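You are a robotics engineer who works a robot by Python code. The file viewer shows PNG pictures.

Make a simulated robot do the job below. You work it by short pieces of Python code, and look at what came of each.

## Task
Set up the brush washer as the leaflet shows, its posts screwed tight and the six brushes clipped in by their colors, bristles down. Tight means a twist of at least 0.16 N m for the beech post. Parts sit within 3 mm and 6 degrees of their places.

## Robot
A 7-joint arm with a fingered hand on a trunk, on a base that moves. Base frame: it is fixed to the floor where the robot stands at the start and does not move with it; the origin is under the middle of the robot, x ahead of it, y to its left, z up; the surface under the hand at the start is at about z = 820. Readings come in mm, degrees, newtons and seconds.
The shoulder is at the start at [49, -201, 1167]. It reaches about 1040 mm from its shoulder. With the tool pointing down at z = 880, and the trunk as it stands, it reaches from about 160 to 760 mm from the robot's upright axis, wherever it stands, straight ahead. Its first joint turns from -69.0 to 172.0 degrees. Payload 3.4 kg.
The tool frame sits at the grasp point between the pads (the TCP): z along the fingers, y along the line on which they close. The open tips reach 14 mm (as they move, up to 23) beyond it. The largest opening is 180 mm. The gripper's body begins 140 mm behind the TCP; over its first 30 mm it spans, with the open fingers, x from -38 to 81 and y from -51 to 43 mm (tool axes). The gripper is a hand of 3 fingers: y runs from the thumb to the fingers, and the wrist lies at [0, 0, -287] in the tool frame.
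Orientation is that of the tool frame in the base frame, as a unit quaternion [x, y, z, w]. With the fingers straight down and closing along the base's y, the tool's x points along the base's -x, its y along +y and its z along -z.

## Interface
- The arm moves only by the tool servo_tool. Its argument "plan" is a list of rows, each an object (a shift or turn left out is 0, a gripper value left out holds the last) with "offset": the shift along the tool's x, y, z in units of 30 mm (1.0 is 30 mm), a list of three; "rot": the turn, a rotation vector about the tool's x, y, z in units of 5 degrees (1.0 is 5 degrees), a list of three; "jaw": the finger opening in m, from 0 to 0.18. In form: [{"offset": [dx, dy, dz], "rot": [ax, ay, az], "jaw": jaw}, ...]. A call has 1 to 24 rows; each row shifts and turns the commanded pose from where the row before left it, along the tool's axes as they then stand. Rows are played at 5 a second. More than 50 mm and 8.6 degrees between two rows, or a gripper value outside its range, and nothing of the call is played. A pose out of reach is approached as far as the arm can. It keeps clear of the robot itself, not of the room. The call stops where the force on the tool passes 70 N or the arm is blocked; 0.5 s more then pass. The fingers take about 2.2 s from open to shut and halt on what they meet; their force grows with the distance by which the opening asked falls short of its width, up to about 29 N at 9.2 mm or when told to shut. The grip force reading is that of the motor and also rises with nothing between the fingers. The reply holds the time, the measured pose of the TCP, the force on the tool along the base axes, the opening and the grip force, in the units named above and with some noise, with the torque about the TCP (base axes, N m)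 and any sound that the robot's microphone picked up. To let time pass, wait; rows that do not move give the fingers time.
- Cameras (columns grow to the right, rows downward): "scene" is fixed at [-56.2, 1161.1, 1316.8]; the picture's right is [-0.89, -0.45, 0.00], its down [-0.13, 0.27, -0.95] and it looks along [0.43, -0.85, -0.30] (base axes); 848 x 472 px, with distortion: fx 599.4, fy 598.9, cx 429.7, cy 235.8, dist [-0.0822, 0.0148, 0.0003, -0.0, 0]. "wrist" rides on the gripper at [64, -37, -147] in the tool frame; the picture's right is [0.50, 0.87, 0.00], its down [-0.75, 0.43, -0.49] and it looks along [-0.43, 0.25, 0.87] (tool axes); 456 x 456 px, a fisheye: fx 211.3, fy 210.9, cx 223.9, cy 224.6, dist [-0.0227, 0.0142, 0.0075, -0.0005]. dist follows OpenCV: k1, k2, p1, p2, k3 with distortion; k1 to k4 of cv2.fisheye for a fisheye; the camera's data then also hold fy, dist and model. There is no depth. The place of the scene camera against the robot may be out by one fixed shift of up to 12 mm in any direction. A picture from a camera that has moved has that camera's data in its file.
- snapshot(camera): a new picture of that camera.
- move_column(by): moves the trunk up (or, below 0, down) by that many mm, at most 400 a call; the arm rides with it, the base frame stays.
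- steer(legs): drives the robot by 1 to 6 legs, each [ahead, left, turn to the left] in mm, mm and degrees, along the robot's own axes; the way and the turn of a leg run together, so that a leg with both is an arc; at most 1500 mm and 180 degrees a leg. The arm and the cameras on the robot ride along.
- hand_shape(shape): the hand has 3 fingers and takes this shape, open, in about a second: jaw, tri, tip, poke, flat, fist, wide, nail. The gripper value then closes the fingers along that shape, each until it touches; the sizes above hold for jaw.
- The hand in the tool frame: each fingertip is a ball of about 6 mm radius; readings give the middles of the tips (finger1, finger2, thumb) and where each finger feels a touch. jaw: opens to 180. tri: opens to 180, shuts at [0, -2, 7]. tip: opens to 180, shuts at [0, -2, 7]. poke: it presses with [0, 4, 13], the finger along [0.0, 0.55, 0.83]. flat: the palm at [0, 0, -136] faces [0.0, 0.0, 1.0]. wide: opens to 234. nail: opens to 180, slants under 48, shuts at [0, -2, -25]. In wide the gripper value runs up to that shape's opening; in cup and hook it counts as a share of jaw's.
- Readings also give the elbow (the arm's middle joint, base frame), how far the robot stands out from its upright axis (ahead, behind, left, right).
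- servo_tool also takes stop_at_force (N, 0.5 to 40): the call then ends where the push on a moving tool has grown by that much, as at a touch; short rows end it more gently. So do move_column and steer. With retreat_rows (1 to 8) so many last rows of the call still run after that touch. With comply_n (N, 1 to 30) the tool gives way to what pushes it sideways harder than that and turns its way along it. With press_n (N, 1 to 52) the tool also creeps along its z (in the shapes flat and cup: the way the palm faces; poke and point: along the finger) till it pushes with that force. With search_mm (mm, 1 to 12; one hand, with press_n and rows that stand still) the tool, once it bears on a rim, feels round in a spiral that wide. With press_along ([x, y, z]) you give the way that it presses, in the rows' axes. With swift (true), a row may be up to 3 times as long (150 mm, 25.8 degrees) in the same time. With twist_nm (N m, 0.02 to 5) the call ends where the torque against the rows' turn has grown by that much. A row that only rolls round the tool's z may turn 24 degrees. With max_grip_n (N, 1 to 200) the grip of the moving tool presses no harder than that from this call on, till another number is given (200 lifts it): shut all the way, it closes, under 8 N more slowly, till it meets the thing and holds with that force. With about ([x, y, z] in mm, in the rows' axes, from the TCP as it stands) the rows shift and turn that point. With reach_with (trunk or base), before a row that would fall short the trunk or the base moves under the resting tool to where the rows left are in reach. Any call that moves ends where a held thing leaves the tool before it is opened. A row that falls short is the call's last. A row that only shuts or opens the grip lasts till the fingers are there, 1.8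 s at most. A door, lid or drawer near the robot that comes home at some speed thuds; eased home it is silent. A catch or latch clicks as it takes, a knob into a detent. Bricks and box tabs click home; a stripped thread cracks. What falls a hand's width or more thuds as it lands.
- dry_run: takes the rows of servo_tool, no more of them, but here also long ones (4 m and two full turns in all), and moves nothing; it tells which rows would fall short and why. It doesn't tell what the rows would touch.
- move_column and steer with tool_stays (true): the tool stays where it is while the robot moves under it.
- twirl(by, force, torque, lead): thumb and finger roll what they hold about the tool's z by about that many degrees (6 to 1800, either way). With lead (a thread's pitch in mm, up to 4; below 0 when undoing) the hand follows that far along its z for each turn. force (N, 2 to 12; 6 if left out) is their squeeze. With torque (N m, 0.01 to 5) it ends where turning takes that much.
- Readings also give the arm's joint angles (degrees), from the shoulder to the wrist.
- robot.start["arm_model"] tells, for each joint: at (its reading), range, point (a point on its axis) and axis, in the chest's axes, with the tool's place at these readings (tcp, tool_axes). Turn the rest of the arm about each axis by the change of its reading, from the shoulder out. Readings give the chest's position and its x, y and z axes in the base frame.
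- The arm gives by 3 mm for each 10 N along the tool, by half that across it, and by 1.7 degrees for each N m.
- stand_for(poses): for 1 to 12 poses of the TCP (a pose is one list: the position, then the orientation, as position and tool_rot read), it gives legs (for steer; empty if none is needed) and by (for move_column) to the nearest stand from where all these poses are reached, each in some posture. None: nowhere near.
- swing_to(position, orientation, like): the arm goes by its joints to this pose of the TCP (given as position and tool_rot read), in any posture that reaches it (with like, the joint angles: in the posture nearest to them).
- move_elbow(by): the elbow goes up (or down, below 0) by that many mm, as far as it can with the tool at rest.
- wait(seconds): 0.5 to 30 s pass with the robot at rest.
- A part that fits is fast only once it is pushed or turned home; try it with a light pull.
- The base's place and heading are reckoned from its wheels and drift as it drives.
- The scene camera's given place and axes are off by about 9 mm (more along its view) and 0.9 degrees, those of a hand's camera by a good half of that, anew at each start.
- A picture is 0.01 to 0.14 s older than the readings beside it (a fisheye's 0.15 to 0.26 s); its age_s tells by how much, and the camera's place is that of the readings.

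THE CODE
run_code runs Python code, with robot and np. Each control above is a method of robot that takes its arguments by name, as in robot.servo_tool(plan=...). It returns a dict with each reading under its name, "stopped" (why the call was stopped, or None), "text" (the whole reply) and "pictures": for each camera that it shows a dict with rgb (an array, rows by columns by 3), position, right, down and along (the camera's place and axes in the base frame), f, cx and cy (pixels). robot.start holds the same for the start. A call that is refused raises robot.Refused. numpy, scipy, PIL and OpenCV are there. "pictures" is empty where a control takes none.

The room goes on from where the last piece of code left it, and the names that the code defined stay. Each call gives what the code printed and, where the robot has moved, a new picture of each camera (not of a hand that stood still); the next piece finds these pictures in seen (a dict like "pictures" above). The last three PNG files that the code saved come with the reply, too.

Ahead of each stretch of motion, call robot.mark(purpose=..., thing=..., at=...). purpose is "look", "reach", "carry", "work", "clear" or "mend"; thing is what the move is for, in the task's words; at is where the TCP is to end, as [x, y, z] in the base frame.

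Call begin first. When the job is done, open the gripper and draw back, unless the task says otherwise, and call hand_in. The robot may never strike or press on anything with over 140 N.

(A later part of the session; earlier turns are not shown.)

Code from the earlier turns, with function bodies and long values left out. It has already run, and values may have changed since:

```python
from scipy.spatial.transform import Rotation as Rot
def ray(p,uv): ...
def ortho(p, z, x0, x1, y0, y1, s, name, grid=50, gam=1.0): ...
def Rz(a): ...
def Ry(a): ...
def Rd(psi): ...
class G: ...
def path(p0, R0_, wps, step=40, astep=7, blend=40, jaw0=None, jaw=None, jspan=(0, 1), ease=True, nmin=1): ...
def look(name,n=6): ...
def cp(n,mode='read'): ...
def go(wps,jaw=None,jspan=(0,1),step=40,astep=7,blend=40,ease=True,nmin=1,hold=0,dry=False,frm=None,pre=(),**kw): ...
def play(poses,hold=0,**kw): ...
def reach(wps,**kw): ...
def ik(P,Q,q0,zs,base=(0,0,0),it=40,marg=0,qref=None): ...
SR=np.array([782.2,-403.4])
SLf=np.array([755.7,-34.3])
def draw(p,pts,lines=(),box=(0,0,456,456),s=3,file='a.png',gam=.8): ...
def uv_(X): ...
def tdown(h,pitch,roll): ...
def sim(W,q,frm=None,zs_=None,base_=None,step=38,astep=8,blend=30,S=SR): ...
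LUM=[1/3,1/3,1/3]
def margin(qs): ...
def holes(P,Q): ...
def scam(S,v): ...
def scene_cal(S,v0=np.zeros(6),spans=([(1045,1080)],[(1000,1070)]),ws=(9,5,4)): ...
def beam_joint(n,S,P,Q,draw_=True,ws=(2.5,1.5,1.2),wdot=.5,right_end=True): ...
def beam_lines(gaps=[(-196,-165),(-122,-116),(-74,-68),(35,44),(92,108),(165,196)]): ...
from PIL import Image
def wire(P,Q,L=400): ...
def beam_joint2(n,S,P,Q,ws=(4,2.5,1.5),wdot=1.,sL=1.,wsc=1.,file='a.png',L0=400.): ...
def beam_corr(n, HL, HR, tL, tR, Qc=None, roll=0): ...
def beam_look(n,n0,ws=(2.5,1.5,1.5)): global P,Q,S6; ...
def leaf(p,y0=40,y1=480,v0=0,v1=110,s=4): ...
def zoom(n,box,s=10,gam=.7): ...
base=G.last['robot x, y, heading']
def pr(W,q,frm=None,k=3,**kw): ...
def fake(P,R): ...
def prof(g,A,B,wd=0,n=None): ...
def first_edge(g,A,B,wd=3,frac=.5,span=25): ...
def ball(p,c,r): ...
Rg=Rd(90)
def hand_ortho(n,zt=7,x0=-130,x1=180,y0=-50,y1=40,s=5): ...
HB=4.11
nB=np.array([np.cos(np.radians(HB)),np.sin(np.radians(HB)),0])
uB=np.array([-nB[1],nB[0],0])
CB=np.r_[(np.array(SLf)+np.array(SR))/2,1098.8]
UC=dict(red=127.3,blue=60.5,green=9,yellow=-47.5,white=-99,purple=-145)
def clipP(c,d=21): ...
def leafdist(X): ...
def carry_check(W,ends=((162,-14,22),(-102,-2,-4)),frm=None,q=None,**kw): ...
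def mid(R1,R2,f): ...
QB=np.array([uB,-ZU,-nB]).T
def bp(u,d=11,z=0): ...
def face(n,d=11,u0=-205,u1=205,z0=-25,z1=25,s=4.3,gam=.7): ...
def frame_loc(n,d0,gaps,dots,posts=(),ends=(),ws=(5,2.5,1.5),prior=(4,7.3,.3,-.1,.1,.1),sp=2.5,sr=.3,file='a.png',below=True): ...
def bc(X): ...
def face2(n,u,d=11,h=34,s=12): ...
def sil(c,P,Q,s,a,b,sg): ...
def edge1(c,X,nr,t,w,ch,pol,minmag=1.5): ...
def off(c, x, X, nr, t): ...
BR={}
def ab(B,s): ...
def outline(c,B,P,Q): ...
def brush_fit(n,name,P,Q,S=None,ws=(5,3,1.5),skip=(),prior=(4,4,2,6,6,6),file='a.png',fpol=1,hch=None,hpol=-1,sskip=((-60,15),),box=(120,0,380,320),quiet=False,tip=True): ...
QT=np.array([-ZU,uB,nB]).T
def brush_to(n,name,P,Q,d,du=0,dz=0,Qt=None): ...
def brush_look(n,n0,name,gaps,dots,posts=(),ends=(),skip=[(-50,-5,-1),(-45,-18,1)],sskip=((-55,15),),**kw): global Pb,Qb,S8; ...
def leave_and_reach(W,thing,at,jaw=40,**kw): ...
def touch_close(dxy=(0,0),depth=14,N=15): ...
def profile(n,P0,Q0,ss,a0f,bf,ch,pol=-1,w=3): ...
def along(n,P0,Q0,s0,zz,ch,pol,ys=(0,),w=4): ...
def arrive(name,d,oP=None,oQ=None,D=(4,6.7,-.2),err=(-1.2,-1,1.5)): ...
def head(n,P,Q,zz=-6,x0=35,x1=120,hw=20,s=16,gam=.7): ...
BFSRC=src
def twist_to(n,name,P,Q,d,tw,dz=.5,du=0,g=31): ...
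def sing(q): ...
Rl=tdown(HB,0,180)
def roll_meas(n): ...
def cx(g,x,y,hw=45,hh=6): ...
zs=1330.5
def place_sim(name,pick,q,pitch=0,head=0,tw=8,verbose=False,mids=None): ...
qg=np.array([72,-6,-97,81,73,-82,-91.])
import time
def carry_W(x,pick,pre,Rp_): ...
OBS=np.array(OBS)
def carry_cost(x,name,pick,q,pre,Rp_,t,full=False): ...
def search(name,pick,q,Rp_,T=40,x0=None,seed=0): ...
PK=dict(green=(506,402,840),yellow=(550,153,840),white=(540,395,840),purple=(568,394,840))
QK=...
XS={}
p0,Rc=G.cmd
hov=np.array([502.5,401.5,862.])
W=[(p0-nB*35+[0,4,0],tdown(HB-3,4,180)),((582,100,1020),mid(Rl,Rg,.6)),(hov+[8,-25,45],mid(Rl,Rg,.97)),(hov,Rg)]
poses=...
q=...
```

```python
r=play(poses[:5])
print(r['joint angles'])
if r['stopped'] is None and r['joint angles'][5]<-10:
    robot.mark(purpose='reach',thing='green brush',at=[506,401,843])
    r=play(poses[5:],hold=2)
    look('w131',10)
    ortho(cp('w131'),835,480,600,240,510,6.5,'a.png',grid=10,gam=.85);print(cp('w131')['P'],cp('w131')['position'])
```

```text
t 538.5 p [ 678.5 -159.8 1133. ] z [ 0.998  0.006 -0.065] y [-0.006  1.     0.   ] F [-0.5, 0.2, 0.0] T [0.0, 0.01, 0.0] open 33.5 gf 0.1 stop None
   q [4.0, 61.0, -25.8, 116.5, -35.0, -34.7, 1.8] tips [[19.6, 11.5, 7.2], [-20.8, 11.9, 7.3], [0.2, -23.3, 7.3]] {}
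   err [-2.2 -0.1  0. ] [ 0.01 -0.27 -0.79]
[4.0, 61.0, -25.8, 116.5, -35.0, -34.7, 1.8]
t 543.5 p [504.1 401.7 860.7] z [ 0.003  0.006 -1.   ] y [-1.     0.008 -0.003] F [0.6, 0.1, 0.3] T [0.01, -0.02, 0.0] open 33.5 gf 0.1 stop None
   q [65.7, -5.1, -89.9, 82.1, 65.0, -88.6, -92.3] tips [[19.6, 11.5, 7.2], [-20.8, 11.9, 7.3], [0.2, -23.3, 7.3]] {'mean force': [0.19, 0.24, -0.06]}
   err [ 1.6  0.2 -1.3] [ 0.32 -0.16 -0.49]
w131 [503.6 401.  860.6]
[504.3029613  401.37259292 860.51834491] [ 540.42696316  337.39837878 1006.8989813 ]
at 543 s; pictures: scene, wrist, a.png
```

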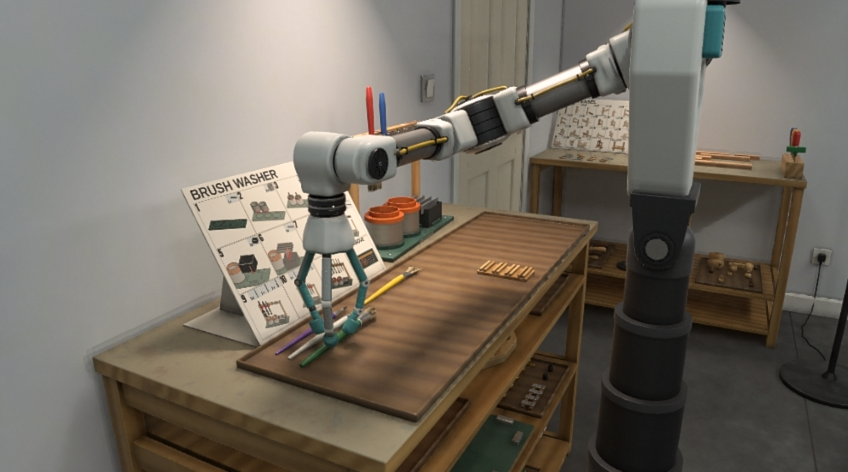

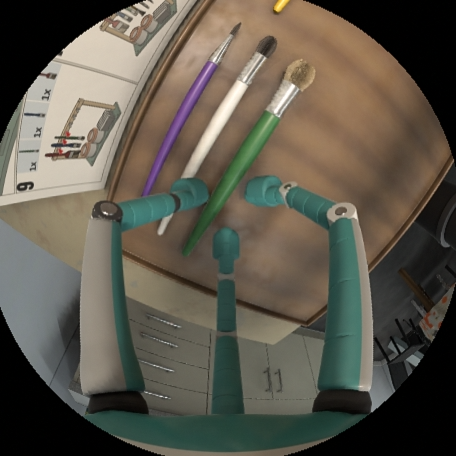

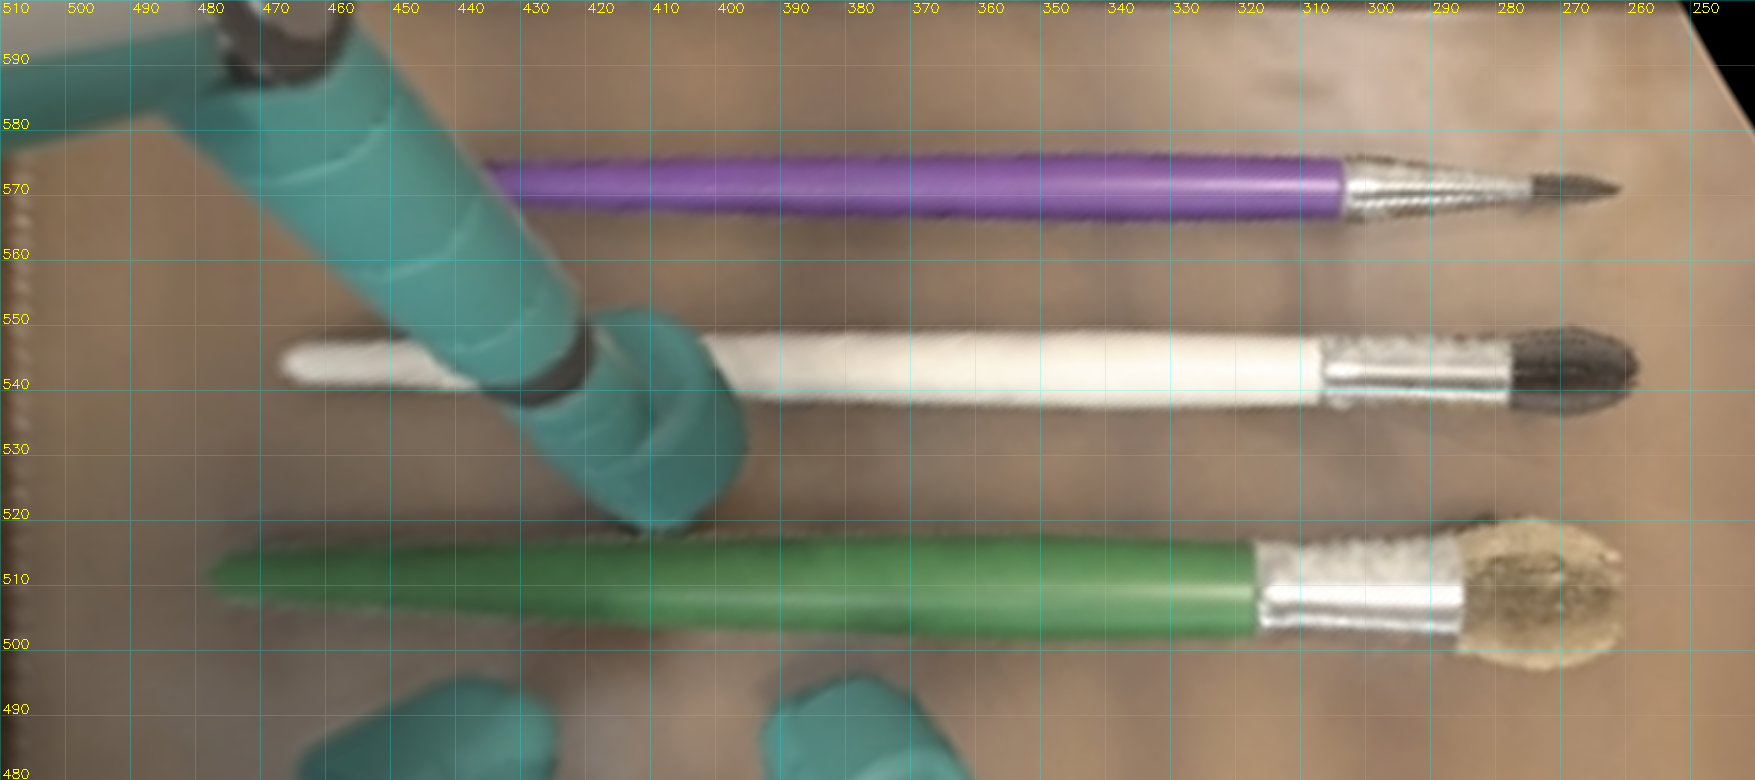

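```python
CH=dict(green=[-1,1,0],white=[0,.5,.5],purple=[0,-1,1],yellow=[0,1,-1],blue=[-1,0,1])
def axis_at(n,name,x0,y,r,z=832):
    p=cp(n);P0=np.array([x0,y,z]);Q0=Rd(90);pl=[]
    for sg in(1,-1):
        X,nr=sil(p,P0,Q0,0,r,r,sg);u=edge1(p,X,nr,Q0[:,0],4.5,CH[name],-1)
        if u is None: return np.nan,np.nan
        d=ray(p,u);pl.append(np.arctan2(d[0],-d[2]))
    a=np.mean(pl);c=p['position'];return c[0]+(c[2]-z)*np.tan(a),abs(pl[0]-pl[1])/2*(c[2]-z)/np.cos(a)
for y in(340,400,440):
  print('y',y)
  for n in['w82','w103','w122','w123','w111','w131']:
    c=cp(n)['position'];o=[axis_at(n,nm,x0,y,r) for nm,x0,r in[('green',511.5,7),('white',544.5,5.3),('purple',572.5,4.8)]]
    print(n,'slope',np.round((544-c[0])/(c[2]-832),2),np.round([v[0] for v in o],2),np.round([v[1] for v in o],2),'g-w',round(o[0][0]-o[1][0],2),'p-w',round(o[2][0]-o[1][0],2))
```

```text
y 340
w82 slope 1.0 [512.69 545.42 571.52] [7.62 4.66 5.64] g-w -32.74 p-w 26.1
w103 slope 0.59 [   nan 544.79 572.56] [ nan 5.66 4.85] g-w nan p-w 27.77
w122 slope 0.24 [511.4  545.02 573.36] [7.8  5.8  5.01] g-w -33.62 p-w 28.35
w123 slope 0.28 [510.55 544.24 572.61] [7.75 5.75 5.  ] g-w -33.69 p-w 28.37
w111 slope 0.12 [510.35 544.5  573.43] [7.75 5.9  5.41] g-w -34.15 p-w 28.93
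w131 slope 0.02 [509.11 543.2  571.79] [7.87 5.8  4.9 ] g-w -34.09 p-w 28.59
y 400
w82 slope 1.0 [510.91 544.15 570.77] [7.34 3.95 4.23] g-w -33.24 p-w 26.63
w103 slope 0.59 [514.04 544.67 572.37] [5.08 4.45 4.1 ] g-w -30.64 p-w 27.7
w122 slope 0.24 [511.55 545.17 573.36] [7.05 4.75 4.21] g-w -33.62 p-w 28.19
w123 slope 0.28 [510.9  544.34 572.61] [7.   4.85 4.3 ] g-w -33.45 p-w 28.27
w111 slope 0.12 [510.7  544.95 573.28] [7.5  5.05 4.35] g-w -34.26 p-w 28.32
w131 slope 0.02 [509.98 546.05 572.09] [7.31 2.65 4.3 ] g-w -36.07 p-w 26.04
y 440
w82 slope 1.0 [510.25 542.39 570.4 ] [5.63 3.48 3.28] g-w -32.13 p-w 28.01
w103 slope 0.59 [511.82 544.33 572.81] [4.9  3.85 2.95] g-w -32.5 p-w 28.49
w122 slope 0.24 [   nan 545.27 573.36] [ nan 3.65 3.11] g-w nan p-w 28.09
w123 slope 0.28 [   nan 544.5  572.61] [nan 3.7 3.1] g-w nan p-w 28.11
w111 slope 0.12 [511.4 544.9 573.9] [5.3  3.5  2.96] g-w -33.5 p-w 29.0
w131 slope 0.02 [510.28 543.65    nan] [5.21 3.55  nan] g-w -33.37 p-w nan
at 543 s; pictures: none, as the robot has not moved
```

```python
def round_model(n,name,P0,Q0,r0,ss,sf,stip):
    rows=profile(n,P0,Q0,ss,r0,r0,CH[name]);a=np.nanmean(rows[:,1:],1)
    print(rows[:,0]);print(a.round(2));print((rows[:,1]-rows[:,2]).round(1)/2)
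    print('ferrule',along(n,P0,Q0,sf,-r0(sf),CH[name],-1,(-1.5,0,1.5)),along(n,P0,Q0,sf+30,-r0(sf)*.7,LUM,-1,(-1.5,0,1.5)),'tip',along(n,P0,Q0,stip,0,CH[name],1))
    return rows
Pg=np.array([509.6,368.5,833.6]);Qg=Rz(-.7)@Rd(90)
_=round_model('w131','green',Pg,Qg,lambda s:np.interp(s,[-110,-100,-70,-30,20,50],[2,3.8,5.3,7.1,7.8,7.2]),list(range(-100,50,10))+[46],51,-110)
_=round_model('w123','green',Pg+[1.3,1,0],Rz(-.3)@Rd(90),lambda s:np.interp(s,[-110,-100,-70,-30,20,50],[2,3.8,5.3,7.1,7.8,7.2]),list(range(-100,50,10))+[46],51,-110)
t=G.cmd[0]+(np.array([505.2,400.5,849])-cp('w131')['P'])
r=go([(t,Rg)],jaw=31,step=6,ease=False,stop_at_force=3)
ok=touch_close((0,0))
look('w132',8)
Image.fromarray(np.vstack([hand_ortho(n,x0=-100,x1=160,s=6) for n in('w132',)])).save('a.png')
```

```text
[-100.  -90.  -80.  -70.  -60.  -50.  -40.  -30.  -20.  -10.    0.   10.   20.   30.   40.   46.]
[4.2  4.7  5.05 5.25 5.9  6.3  6.1  6.65 7.29 7.58 7.67 7.91 8.3  8.   7.45 7.33]
[-0.5  -0.2  -0.15 -0.15 -0.35 -0.    0.35  0.15 -0.15 -0.3  -0.25 -0.15 -0.2  -0.1   0.15  0.05]
ferrule [51.5 51.2 51.2] [82.5 82.4 82.6] tip [-110.4]
code242:2: RuntimeWarning: Mean of empty slice
  rows=profile(n,P0,Q0,ss,r0,r0,CH[name]);a=np.nanmean(rows[:,1:],1)
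[-100.  -90.  -80.  -70.  -60.  -50.  -40.  -30.  -20.  -10.    0.   10.   20.   30.   40.   46.]
[4.25 4.15 4.55  nan  nan 5.35 6.55 6.9  7.19 7.38 7.77 7.86 8.1  7.85 7.6  7.23]
[ 0.15  0.65  1.05   nan   nan -0.75   nan  0.3   0.35  0.5   0.35  0.4   0.3   0.35  0.4   0.45]
ferrule [50.7 50.9 51. ] [82.7 82.6 82.5] tip [-111.4]
t 544.4 p [506.4 402.  849.6] z [ 0.003  0.006 -1.   ] y [-1.     0.008 -0.003] F [0.7, -0.4, 0.5] T [0.04, 0.0, 0.0] open 31.4 gf 0.0 stop None
   q [65.0, -5.1, -90.6, 81.0, 64.4, -87.5, -92.9] tips [[19.6, 11.5, 7.2], [-19.4, 11.2, 6.8], [0.2, -22.1, 7.3]] {}
   err [ 3.   1.4 -0.9] [ 0.32 -0.16 -0.49]
t 546.3 p [506.6 400.7 839.6] z [ 0.003  0.003 -1.   ] y [-1.     0.008 -0.003] F [0.0, -0.1, 0.4] T [0.02, -0.01, 0.01] open 31.3 gf 0.0 stop stopped in row 7: the force on the tool changed by as much as was asked; the commanded pose now lies on the row's line, as far along as the tool got
   q [64.3, -5.3, -91.1, 80.0, 63.8, -86.7, -93.4] tips [[18.9, 11.0, 6.9], [-19.4, 11.2, 6.8], [0.2, -22.1, 7.3]] {}
   err [3.2 0.1 0. ] [ 0.16 -0.16 -0.49]
t 548.5 p [504.6 400.8 841.5] z [ 0.003  0.006 -1.   ] y [-1.     0.008 -0.003] F [0.2, 0.4, -0.1] T [0.03, -0.02, 0.0] open 14.1 gf 14.9 stop None
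   q [64.3, -5.2, -91.1, 80.3, 63.8, -86.8, -93.2] tips [[0.1, 6.1, 5.9], [-8.2, 5.2, 5.0], [-0.1, -15.0, 7.3]] {'mean force': [-0.1, 0.18, 0.04], 'touch': [[-1.1, 3.6, 6.5], [-5.1, 3.4, 4.9], [0.2, -11.8, 5.6]]}
   err [1.2 0.2 1.2] [ 0.32 -0.16 -0.49]
w132 [505.3 400.9 841.6]
at 549 s; pictures: scene, wrist, a.png
```

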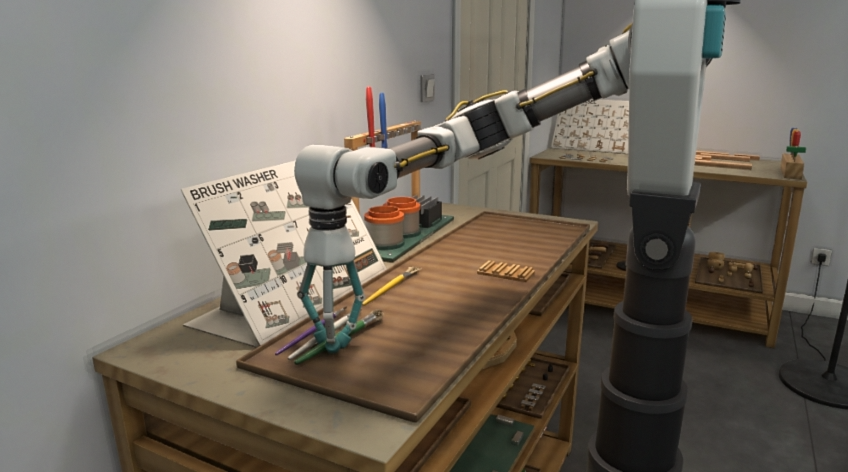

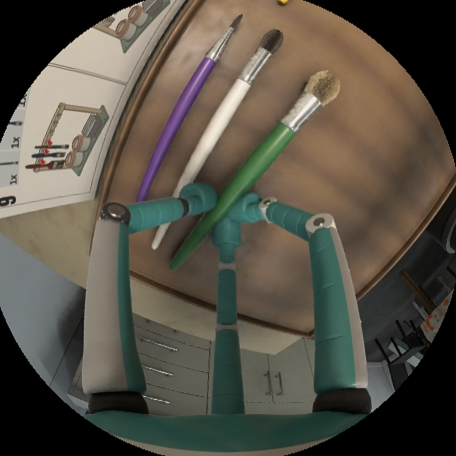

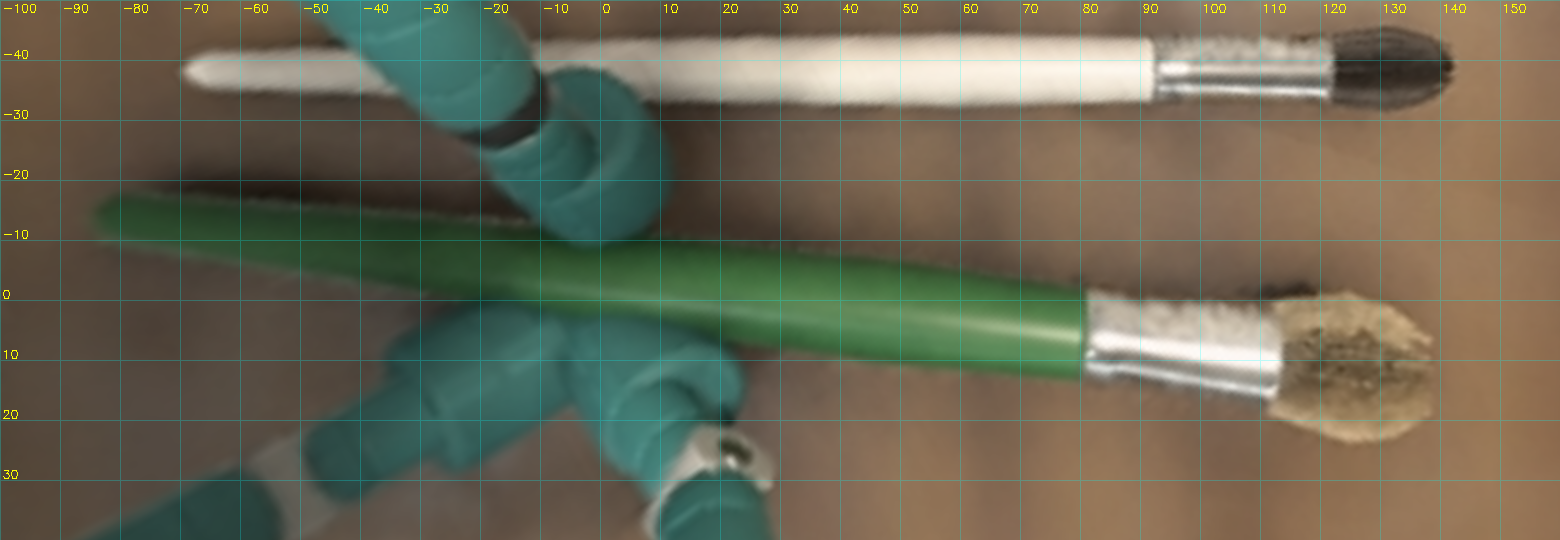

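```python
aa=[1.5,3.4,4.1,4.5,4.9,5.3,5.8,6.25,6.6,6.95,7.25,7.5,7.72,7.9,8.05,7.9,7.5,7.25,7.3,8.8]
BR['green']=dict(L=222,s=[-110.8,-107,-100,-90,-80,-70,-60,-50,-40,-30,-20,-10,0,10,20,30,40,48,52,82],a=aa,b=aa[:-1]+[5],
   fer=(51.1,82),ch=CH['green'],use=[-100,-94,-88,-82,-76,-70,-64,-58,-50,-18,-12,-6,0,6,16,22,28,34,42,46],usef=[])
robot.mark(purpose='carry',thing='green brush',at=[738,-212,1130])
r=go([(G.cmd[0]+[0,0,28],Rg)],step=10,hold=2)
look('w133',8)
p=cp('w133');GSK=[(-50,-5,-1),(-66,-18,1)]
Pb,Qb=brush_fit('w133','green',p['P']+p['R']@[29.5,-1,8],p['R']@Rz(7)@Ry(-2),None,skip=GSK)
P2_,Q2_=brush_fit('w131','green',Pg,Qg,None,skip=[(-60,-25,-1)],file=None,prior=(4,4,.5,.1,1,6))
Image.fromarray(np.vstack([head('w131',P2_,Q2_,zz=0),head('w133',Pb,Qb,zz=0)])).save('b.png')
```

```text
t 550.0 p [505.2 401.7 867.7] z [ 0.003  0.006 -1.   ] y [-1.     0.008 -0.003] F [-0.1, -0.1, -0.2] T [0.01, -0.03, 0.0] open 14.9 gf 14.5 stop None
   q [66.1, -4.7, -89.3, 82.8, 65.3, -89.3, -92.3] tips [[1.2, 5.1, 5.0], [-7.6, 3.8, 4.8], [-0.8, -15.5, 6.5]] {'mean force': [0.06, 0.13, -0.26], 'touch': [[0.2, 2.0, 5.9], [-5.1, 1.7, 5.1], [0.1, -13.1, 7.8]]}
   err [ 1.8  1.1 -0.6] [ 0.32 -0.16 -0.49]
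w133 [505.7 400.4 869.7]
w133 green in hand [29.8 -2.   8. ] [-0.3 -4.2  6.5] | du,d,dz [ 599.9  218.3 -238.4] roll,pitch,tilt [-63.2  70.8 -57.9] bias [0.16 0.   0.   0.   0.  ] n 36 med 0.13
w131 green in hand [33.  -5.6 26.8] [-0.2  0.4  0.3] | du,d,dz [ 596.9  216.5 -265.2] roll,pitch,tilt [-65.6  71.6 -65.7] bias [0.11 0.   0.   0.   0.  ] n 42 med 0.15
at 550 s; pictures: scene, wrist, a.png, b.png
```

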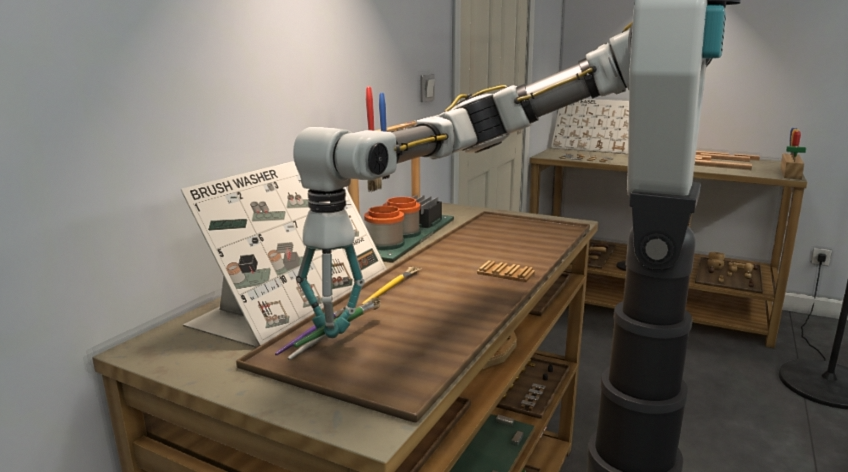

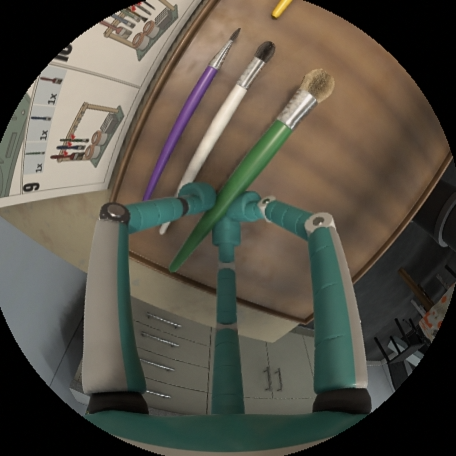

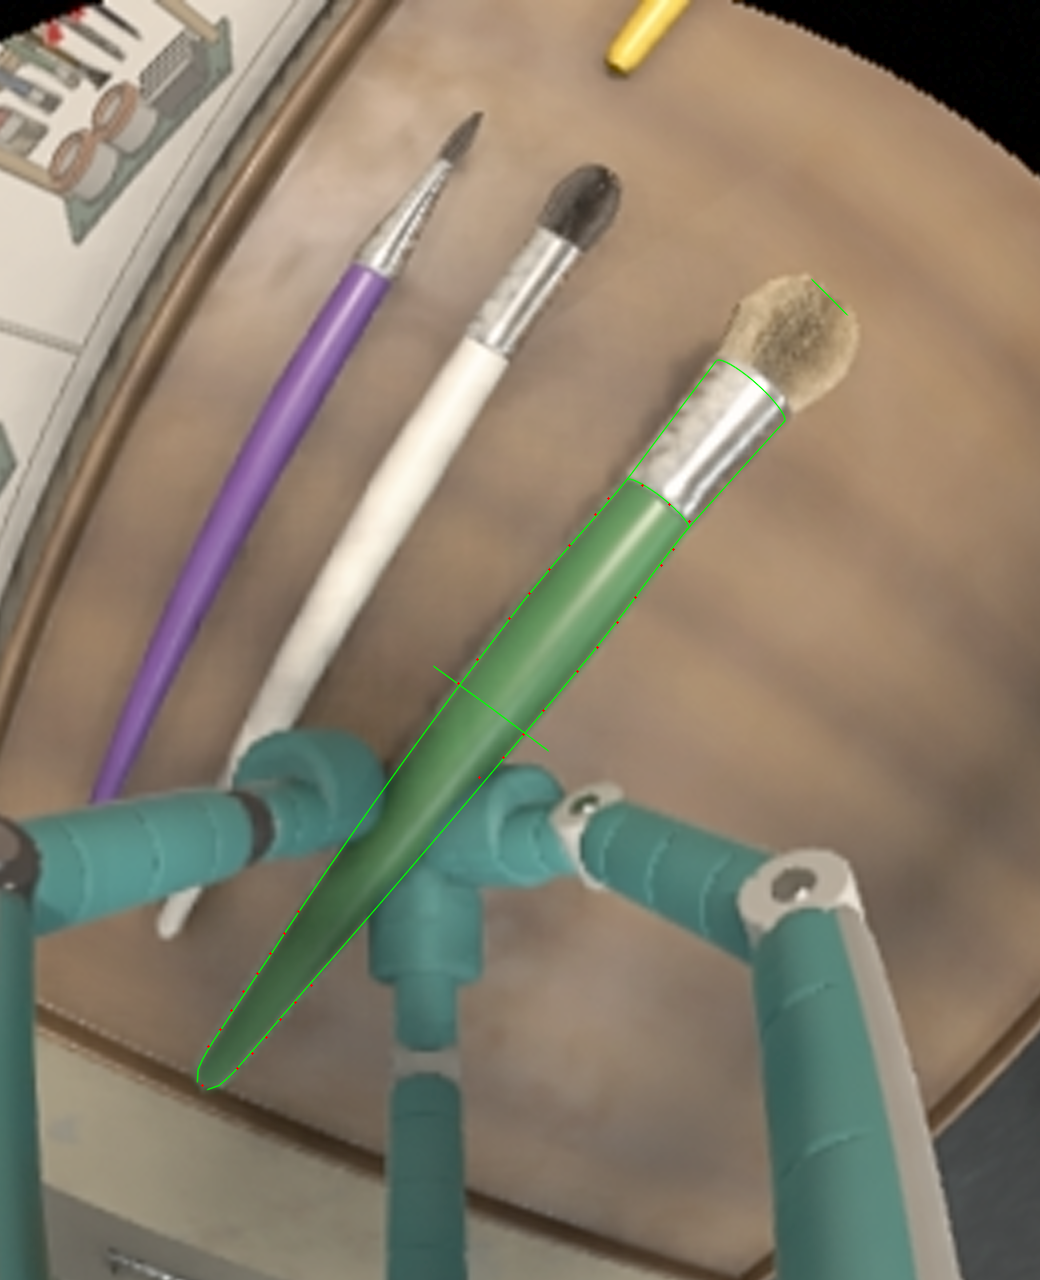

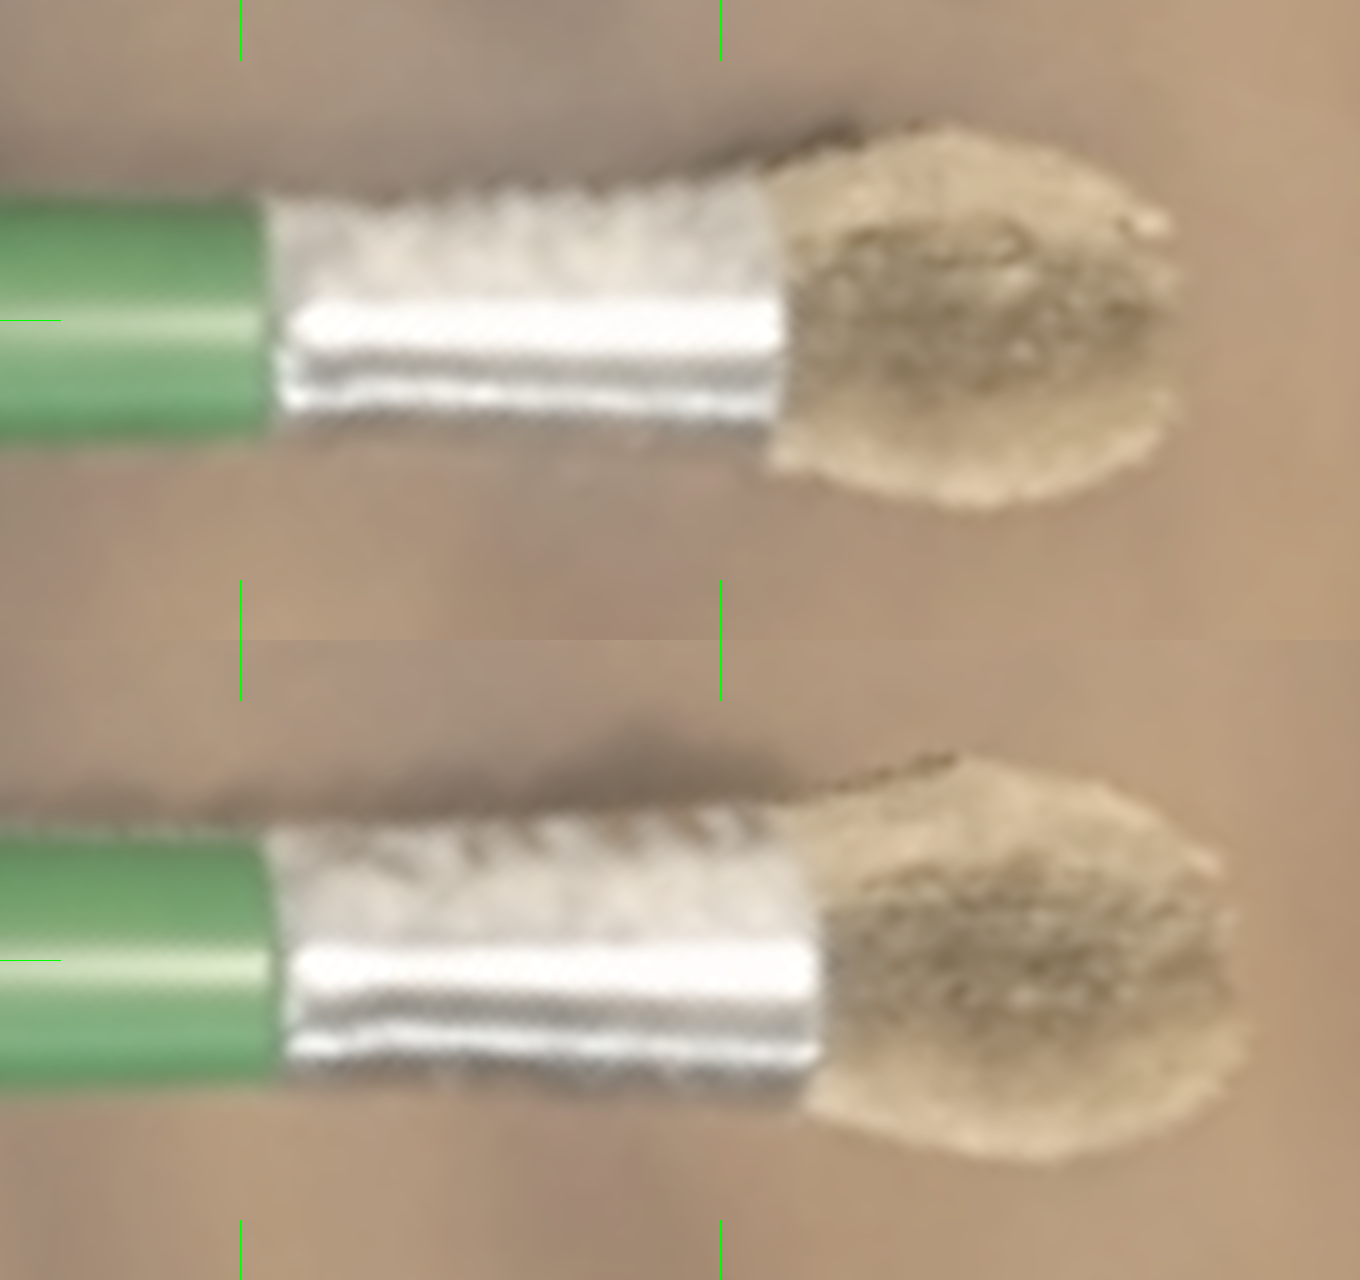

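```python
BR['green']['b']=BR['green']['a'];BR['green']['fer']=(51.1,81.3)
src=BFSRC.replace("        if tip:\n","""        if B.get('rbot'):
            a2,b2=ab(B,B['fer'][1])
            for y in np.linspace(-.6,.6,7):
                Xl=np.array([B['fer'][1],y*a2,-b2*np.sqrt(1-y*y)]);u=edge1(p,P+Q@Xl,Q[:,0],Q[:,1],min(w,3.5),*B['rbot'],minmag=2)
                if u is not None: O.append((p,u,'e',Xl,0))
        if tip:
""");BFSRC2=src;exec(src,globals())
BR['green']['rbot']=([1,0,-1],1)
_=brush_fit('w131','green',Pg,Qg,None,skip=[(-60,-25,-1)],file=None,prior=(4,4,3,.1,5,6))
Pb,Qb=brush_fit('w133','green',Pb,Qb,None,skip=GSK,file=None)
def plan_carry(name,oQ,d=50,T=30,head=0,x0=None,seed=0):
    global zs
    zs=G.last['chest position'][2]
    R=Rz(head)@QT@oQ.T;t=bp(UC[name],22,1.3)-R@G.oP-np.array([4.2,6.2,0])-np.array([-2,-.5,0]);R=Rz(.45)@R;pre=t-nB*(d-22)
    pick=G.cmd[0]-[0,0,28];q=np.array(G.last['joint angles']);rng=np.random.default_rng(seed);t0=time.time();best=[]
    f=lambda x:carry_cost(x,name,pick,q,pre,R,t)
    for x in [np.zeros(18)]+[v for v in XS.values()]: best.append((f(x),x))
    while time.time()-t0<T*.25:
        x=rng.normal(size=18)*rng.choice([.5,1,1.5]);best.append((f(x),x))
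    best.sort(key=lambda a:a[0]);c,x=best[0]
    while time.time()-t0<T:
        y=x+rng.normal(size=18)*rng.choice([.15,.3,.5])*(rng.random(18)<.4);cy=f(y)
        if cy<c: c,x=cy,y
    XS[name]=x;c,qs,q2,ps=carry_cost(x,name,pick,q,pre,R,t,True);print('cost',round(c,1),'end',qs[-1].round(),'twist',q2.round())
    W=carry_W(x,pick,pre,R);carry_check(W,ends=(G.oP+G.oQ[:,0]*112,G.oP-G.oQ[:,0]*112),step=36,astep=7);print(reach(W));return W
e=np.degrees(Rot.from_matrix(G.oQ).as_rotvec());oQ=Rot.from_rotvec(np.radians([0,e[1]*.3,e[2]*.8])).as_matrix()
W=plan_carry('green',oQ,T=50)
```

```text
w131 green in hand [32.9 -5.7 26.5] [-0.2  0.6  0.3] | du,d,dz [ 597.   216.4 -264.9] roll,pitch,tilt [-65.5  71.7 -65.9] bias [0.08 0.   0.   0.   0.  ] n 49 med 0.15
w133 green in hand [29.5 -2.5  5.9] [-1.  -2.9  6.2] | du,d,dz [ 600.2  217.8 -236.3] roll,pitch,tilt [-63.3  72.2 -58.6] bias [0.11 0.   0.   0.   0.  ] n 42 med 0.11
cost 40.3 end [ 65.  75. -94.  94. -66. -32.  56.] twist [ 62.  73. -94.  90. -75. -40.  64.]
[508. 390. 880.] [494. 249. 872.] [525. 471. 879.] leaf [122, 130, 106] [ 67.  -4. -90.  85.  64. -91. -89.]
[515. 369. 902.] [495. 230. 899.] [537. 449. 899.] leaf [126, 142, 106] [ 69.  -2. -91.  90.  61. -95. -83.]
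[523. 349. 924.] [495. 211. 925.] [550. 428. 919.] leaf [131, 156, 105] [ 71.  -1. -92.  95.  58. -99. -77.]
[531. 328. 944.] [495. 191. 947.] [563. 404. 939.] leaf [134, 167, 105] [  72.    0.  -93.   99.   56. -103.  -71.]
[540. 302. 957.] [496. 167. 954.] [576. 377. 956.] leaf [133, 169, 102] [  72.    4.  -94.  104.   51. -104.  -66.]
[550. 274. 967.] [500. 142. 954.] [590. 347. 973.] leaf [130, 166, 99] [  72.    9.  -95.  110.   46. -104.  -61.]
[560. 246. 977.] [505. 118. 954.] [603. 316. 989.] leaf [127, 162, 96] [  72.   13.  -97.  115.   40. -105.  -57.]
[570. 218. 987.] [510.  94. 954.] [ 615.  285. 1006.] leaf [123, 157, 95] [  72.   17.  -98.  119.   34. -105.  -52.]
[580. 190. 997.] [517.  71. 953.] [ 626.  254. 1023.] leaf [120, 151, 94] [  72.   21. -100.  122.   28. -105.  -49.]
[ 590.  162. 1006.] [526.  48. 952.] [ 636.  222. 1039.] leaf [116, 143, 93] [  71.   25. -102.  124.   21. -105.  -45.]
[ 599.  134. 1016.] [535.  25. 952.] [ 646.  190. 1056.] leaf [113, 135, 94] [  70.   29. -103.  125.   14. -104.  -41.]
[ 609.  106. 1026.] [546.   4. 951.] [ 654.  158. 1072.] leaf [110, 130, 95] [  70.   32. -105.  126.    8. -104.  -37.]
[ 617.   77. 1036.] [558. -18. 950.] [ 659.  125. 1089.] leaf [108, 128, 100] [  69.   37. -105.  127.    2. -101.  -34.]
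[ 623.   48. 1047.] [570. -38. 948.] [ 662.   90. 1107.] leaf [109, 129, 107] [  68.   43. -106.  128.   -5.  -96.  -29.]
[ 629.   19. 1057.] [583. -58. 947.] [ 663.   55. 1124.] leaf [111, 134, 114] [  67.   49. -105.  129.  -11.  -90.  -24.]
[ 635.  -10. 1068.] [597. -76. 948.] [ 664.   19. 1139.] leaf [120, 141, 123] [  66.   54. -105.  128.  -16.  -84.  -18.]
[ 641.  -39. 1078.] [612. -94. 951.] [ 665.  -17. 1154.] leaf [135, 151, 140] [  64.   59. -104.  127.  -22.  -78.  -11.]
[ 647.  -69. 1089.] [ 627. -111.  955.] [ 665.  -53. 1168.] leaf [154, 162, 165] [  63.   64. -103.  125.  -28.  -73.   -3.]
[ 653.  -98. 1099.] [ 643. -128.  961.] [ 665.  -89. 1181.] leaf [176, 175, 194] [  61.   67. -101.  122.  -33.  -68.    7.]
[ 659. -127. 1109.] [ 659. -145.  969.] [ 665. -126. 1192.] leaf [200, 189, 225] [  60.   70. -100.  119.  -39.  -65.   17.]
[ 665. -156. 1120.] [ 676. -162.  979.] [ 665. -162. 1203.] leaf [225, 204, 258] [ 59.  72. -98. 115. -44. -63.  27.]
[ 674. -182. 1128.] [ 692. -179.  988.] [ 670. -193. 1210.] leaf [246, 220, 284] [ 59.  74. -97. 112. -49. -59.  37.]
[ 690. -200. 1130.] [ 706. -197.  989.] [ 688. -210. 1212.] leaf [257, 237, 294] [ 61.  77. -96. 106. -54. -48.  44.]
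[ 704. -211. 1129.] [ 715. -211.  988.] [ 705. -219. 1212.] leaf [264, 251, 297] [ 62.  78. -95. 101. -61. -38.  51.]
[ 711. -216. 1129.] [ 720. -218.  988.] [ 713. -223. 1212.] leaf [267, 258, 299] [ 63.  79. -95.  99. -66. -33.  55.]
err 0.18 [98. 18. 41. 15. 98. 10. 80.]
True
at 550 s; pictures: scene, wrist
```

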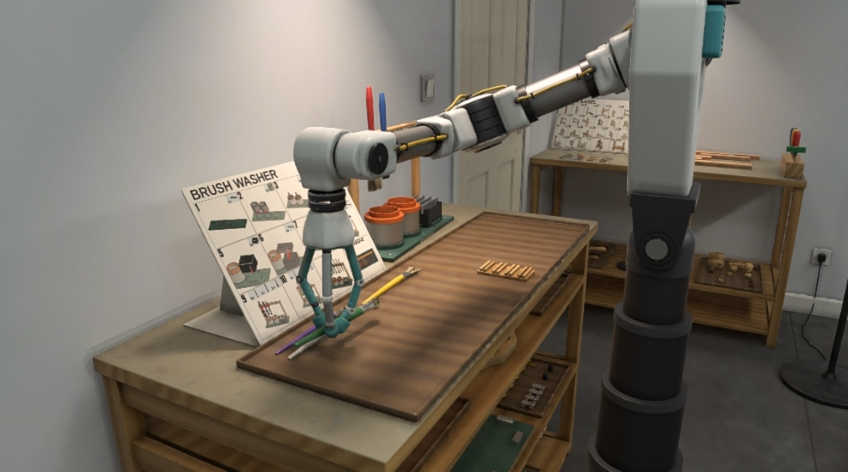

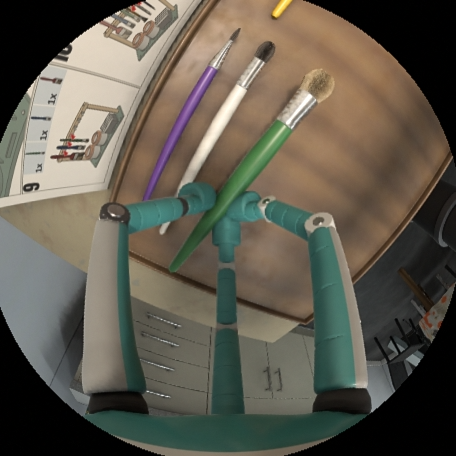

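```python
r=go(W,step=36,astep=7,hold=4)
G.oQ=oQ;BR['green']['rbot']=(LUM,0)
GREEN=dict(gaps=[(-180,-170),(-124,-118),(-76,-68),(-24,-16),(95,104)],dots=['yellow','white','purple'],posts=[(SR,[(1010,1075)])],ends=(-1,),skip=GSK)
brush_look('w134','w130','green',**GREEN)
draw(cp('w134'),G.pts,wire(CB,QB),s=3,file='b.png');
```

```text
t 557.3 p [ 707.4 -216.2 1129.4] z [ 0.997  0.07  -0.01 ] y [-0.071  0.994 -0.084] F [0.6, 0.5, -0.4] T [0.0, -0.01, -0.01] open 15.3 gf 15.0 stop None
   q [65.4, 79.4, -96.8, 100.8, -64.1, -35.2, 53.0] tips [[0.9, 2.9, 5.6], [-8.1, 1.8, 4.5], [0.2, -17.1, 6.6]] {'mean force': [0.13, 0.27, -0.18], 'touch': [[0.2, 0.7, 5.2], [-6.3, 0.3, 5.7], [-0.1, -15.0, 6.7]]}
   err [-3.1 -0.2  0.1] [ 0.15 -0.29 -0.49]
w134 [ 708.2 -215.5 1128.2]
w134 D [ 4.17  5.54 -0.44 -0.22  0.18  0.08 -0.1   0.04] 21 9 3 med 0.18 dots [-0.05  0.    0.24 -0.1   0.07  0.02]
w134 green in hand [28.7 -3.8  6.1] [0.2 0.1 5.8] | du,d,dz [-1.6 50.4  1.3] roll,pitch,tilt [0.1 0.9 0.8] bias [ 0.14 -0.   -0.44  1.28  0.  ] n 71 med 0.26
at 557 s; pictures: scene, wrist, a.png, b.png
```

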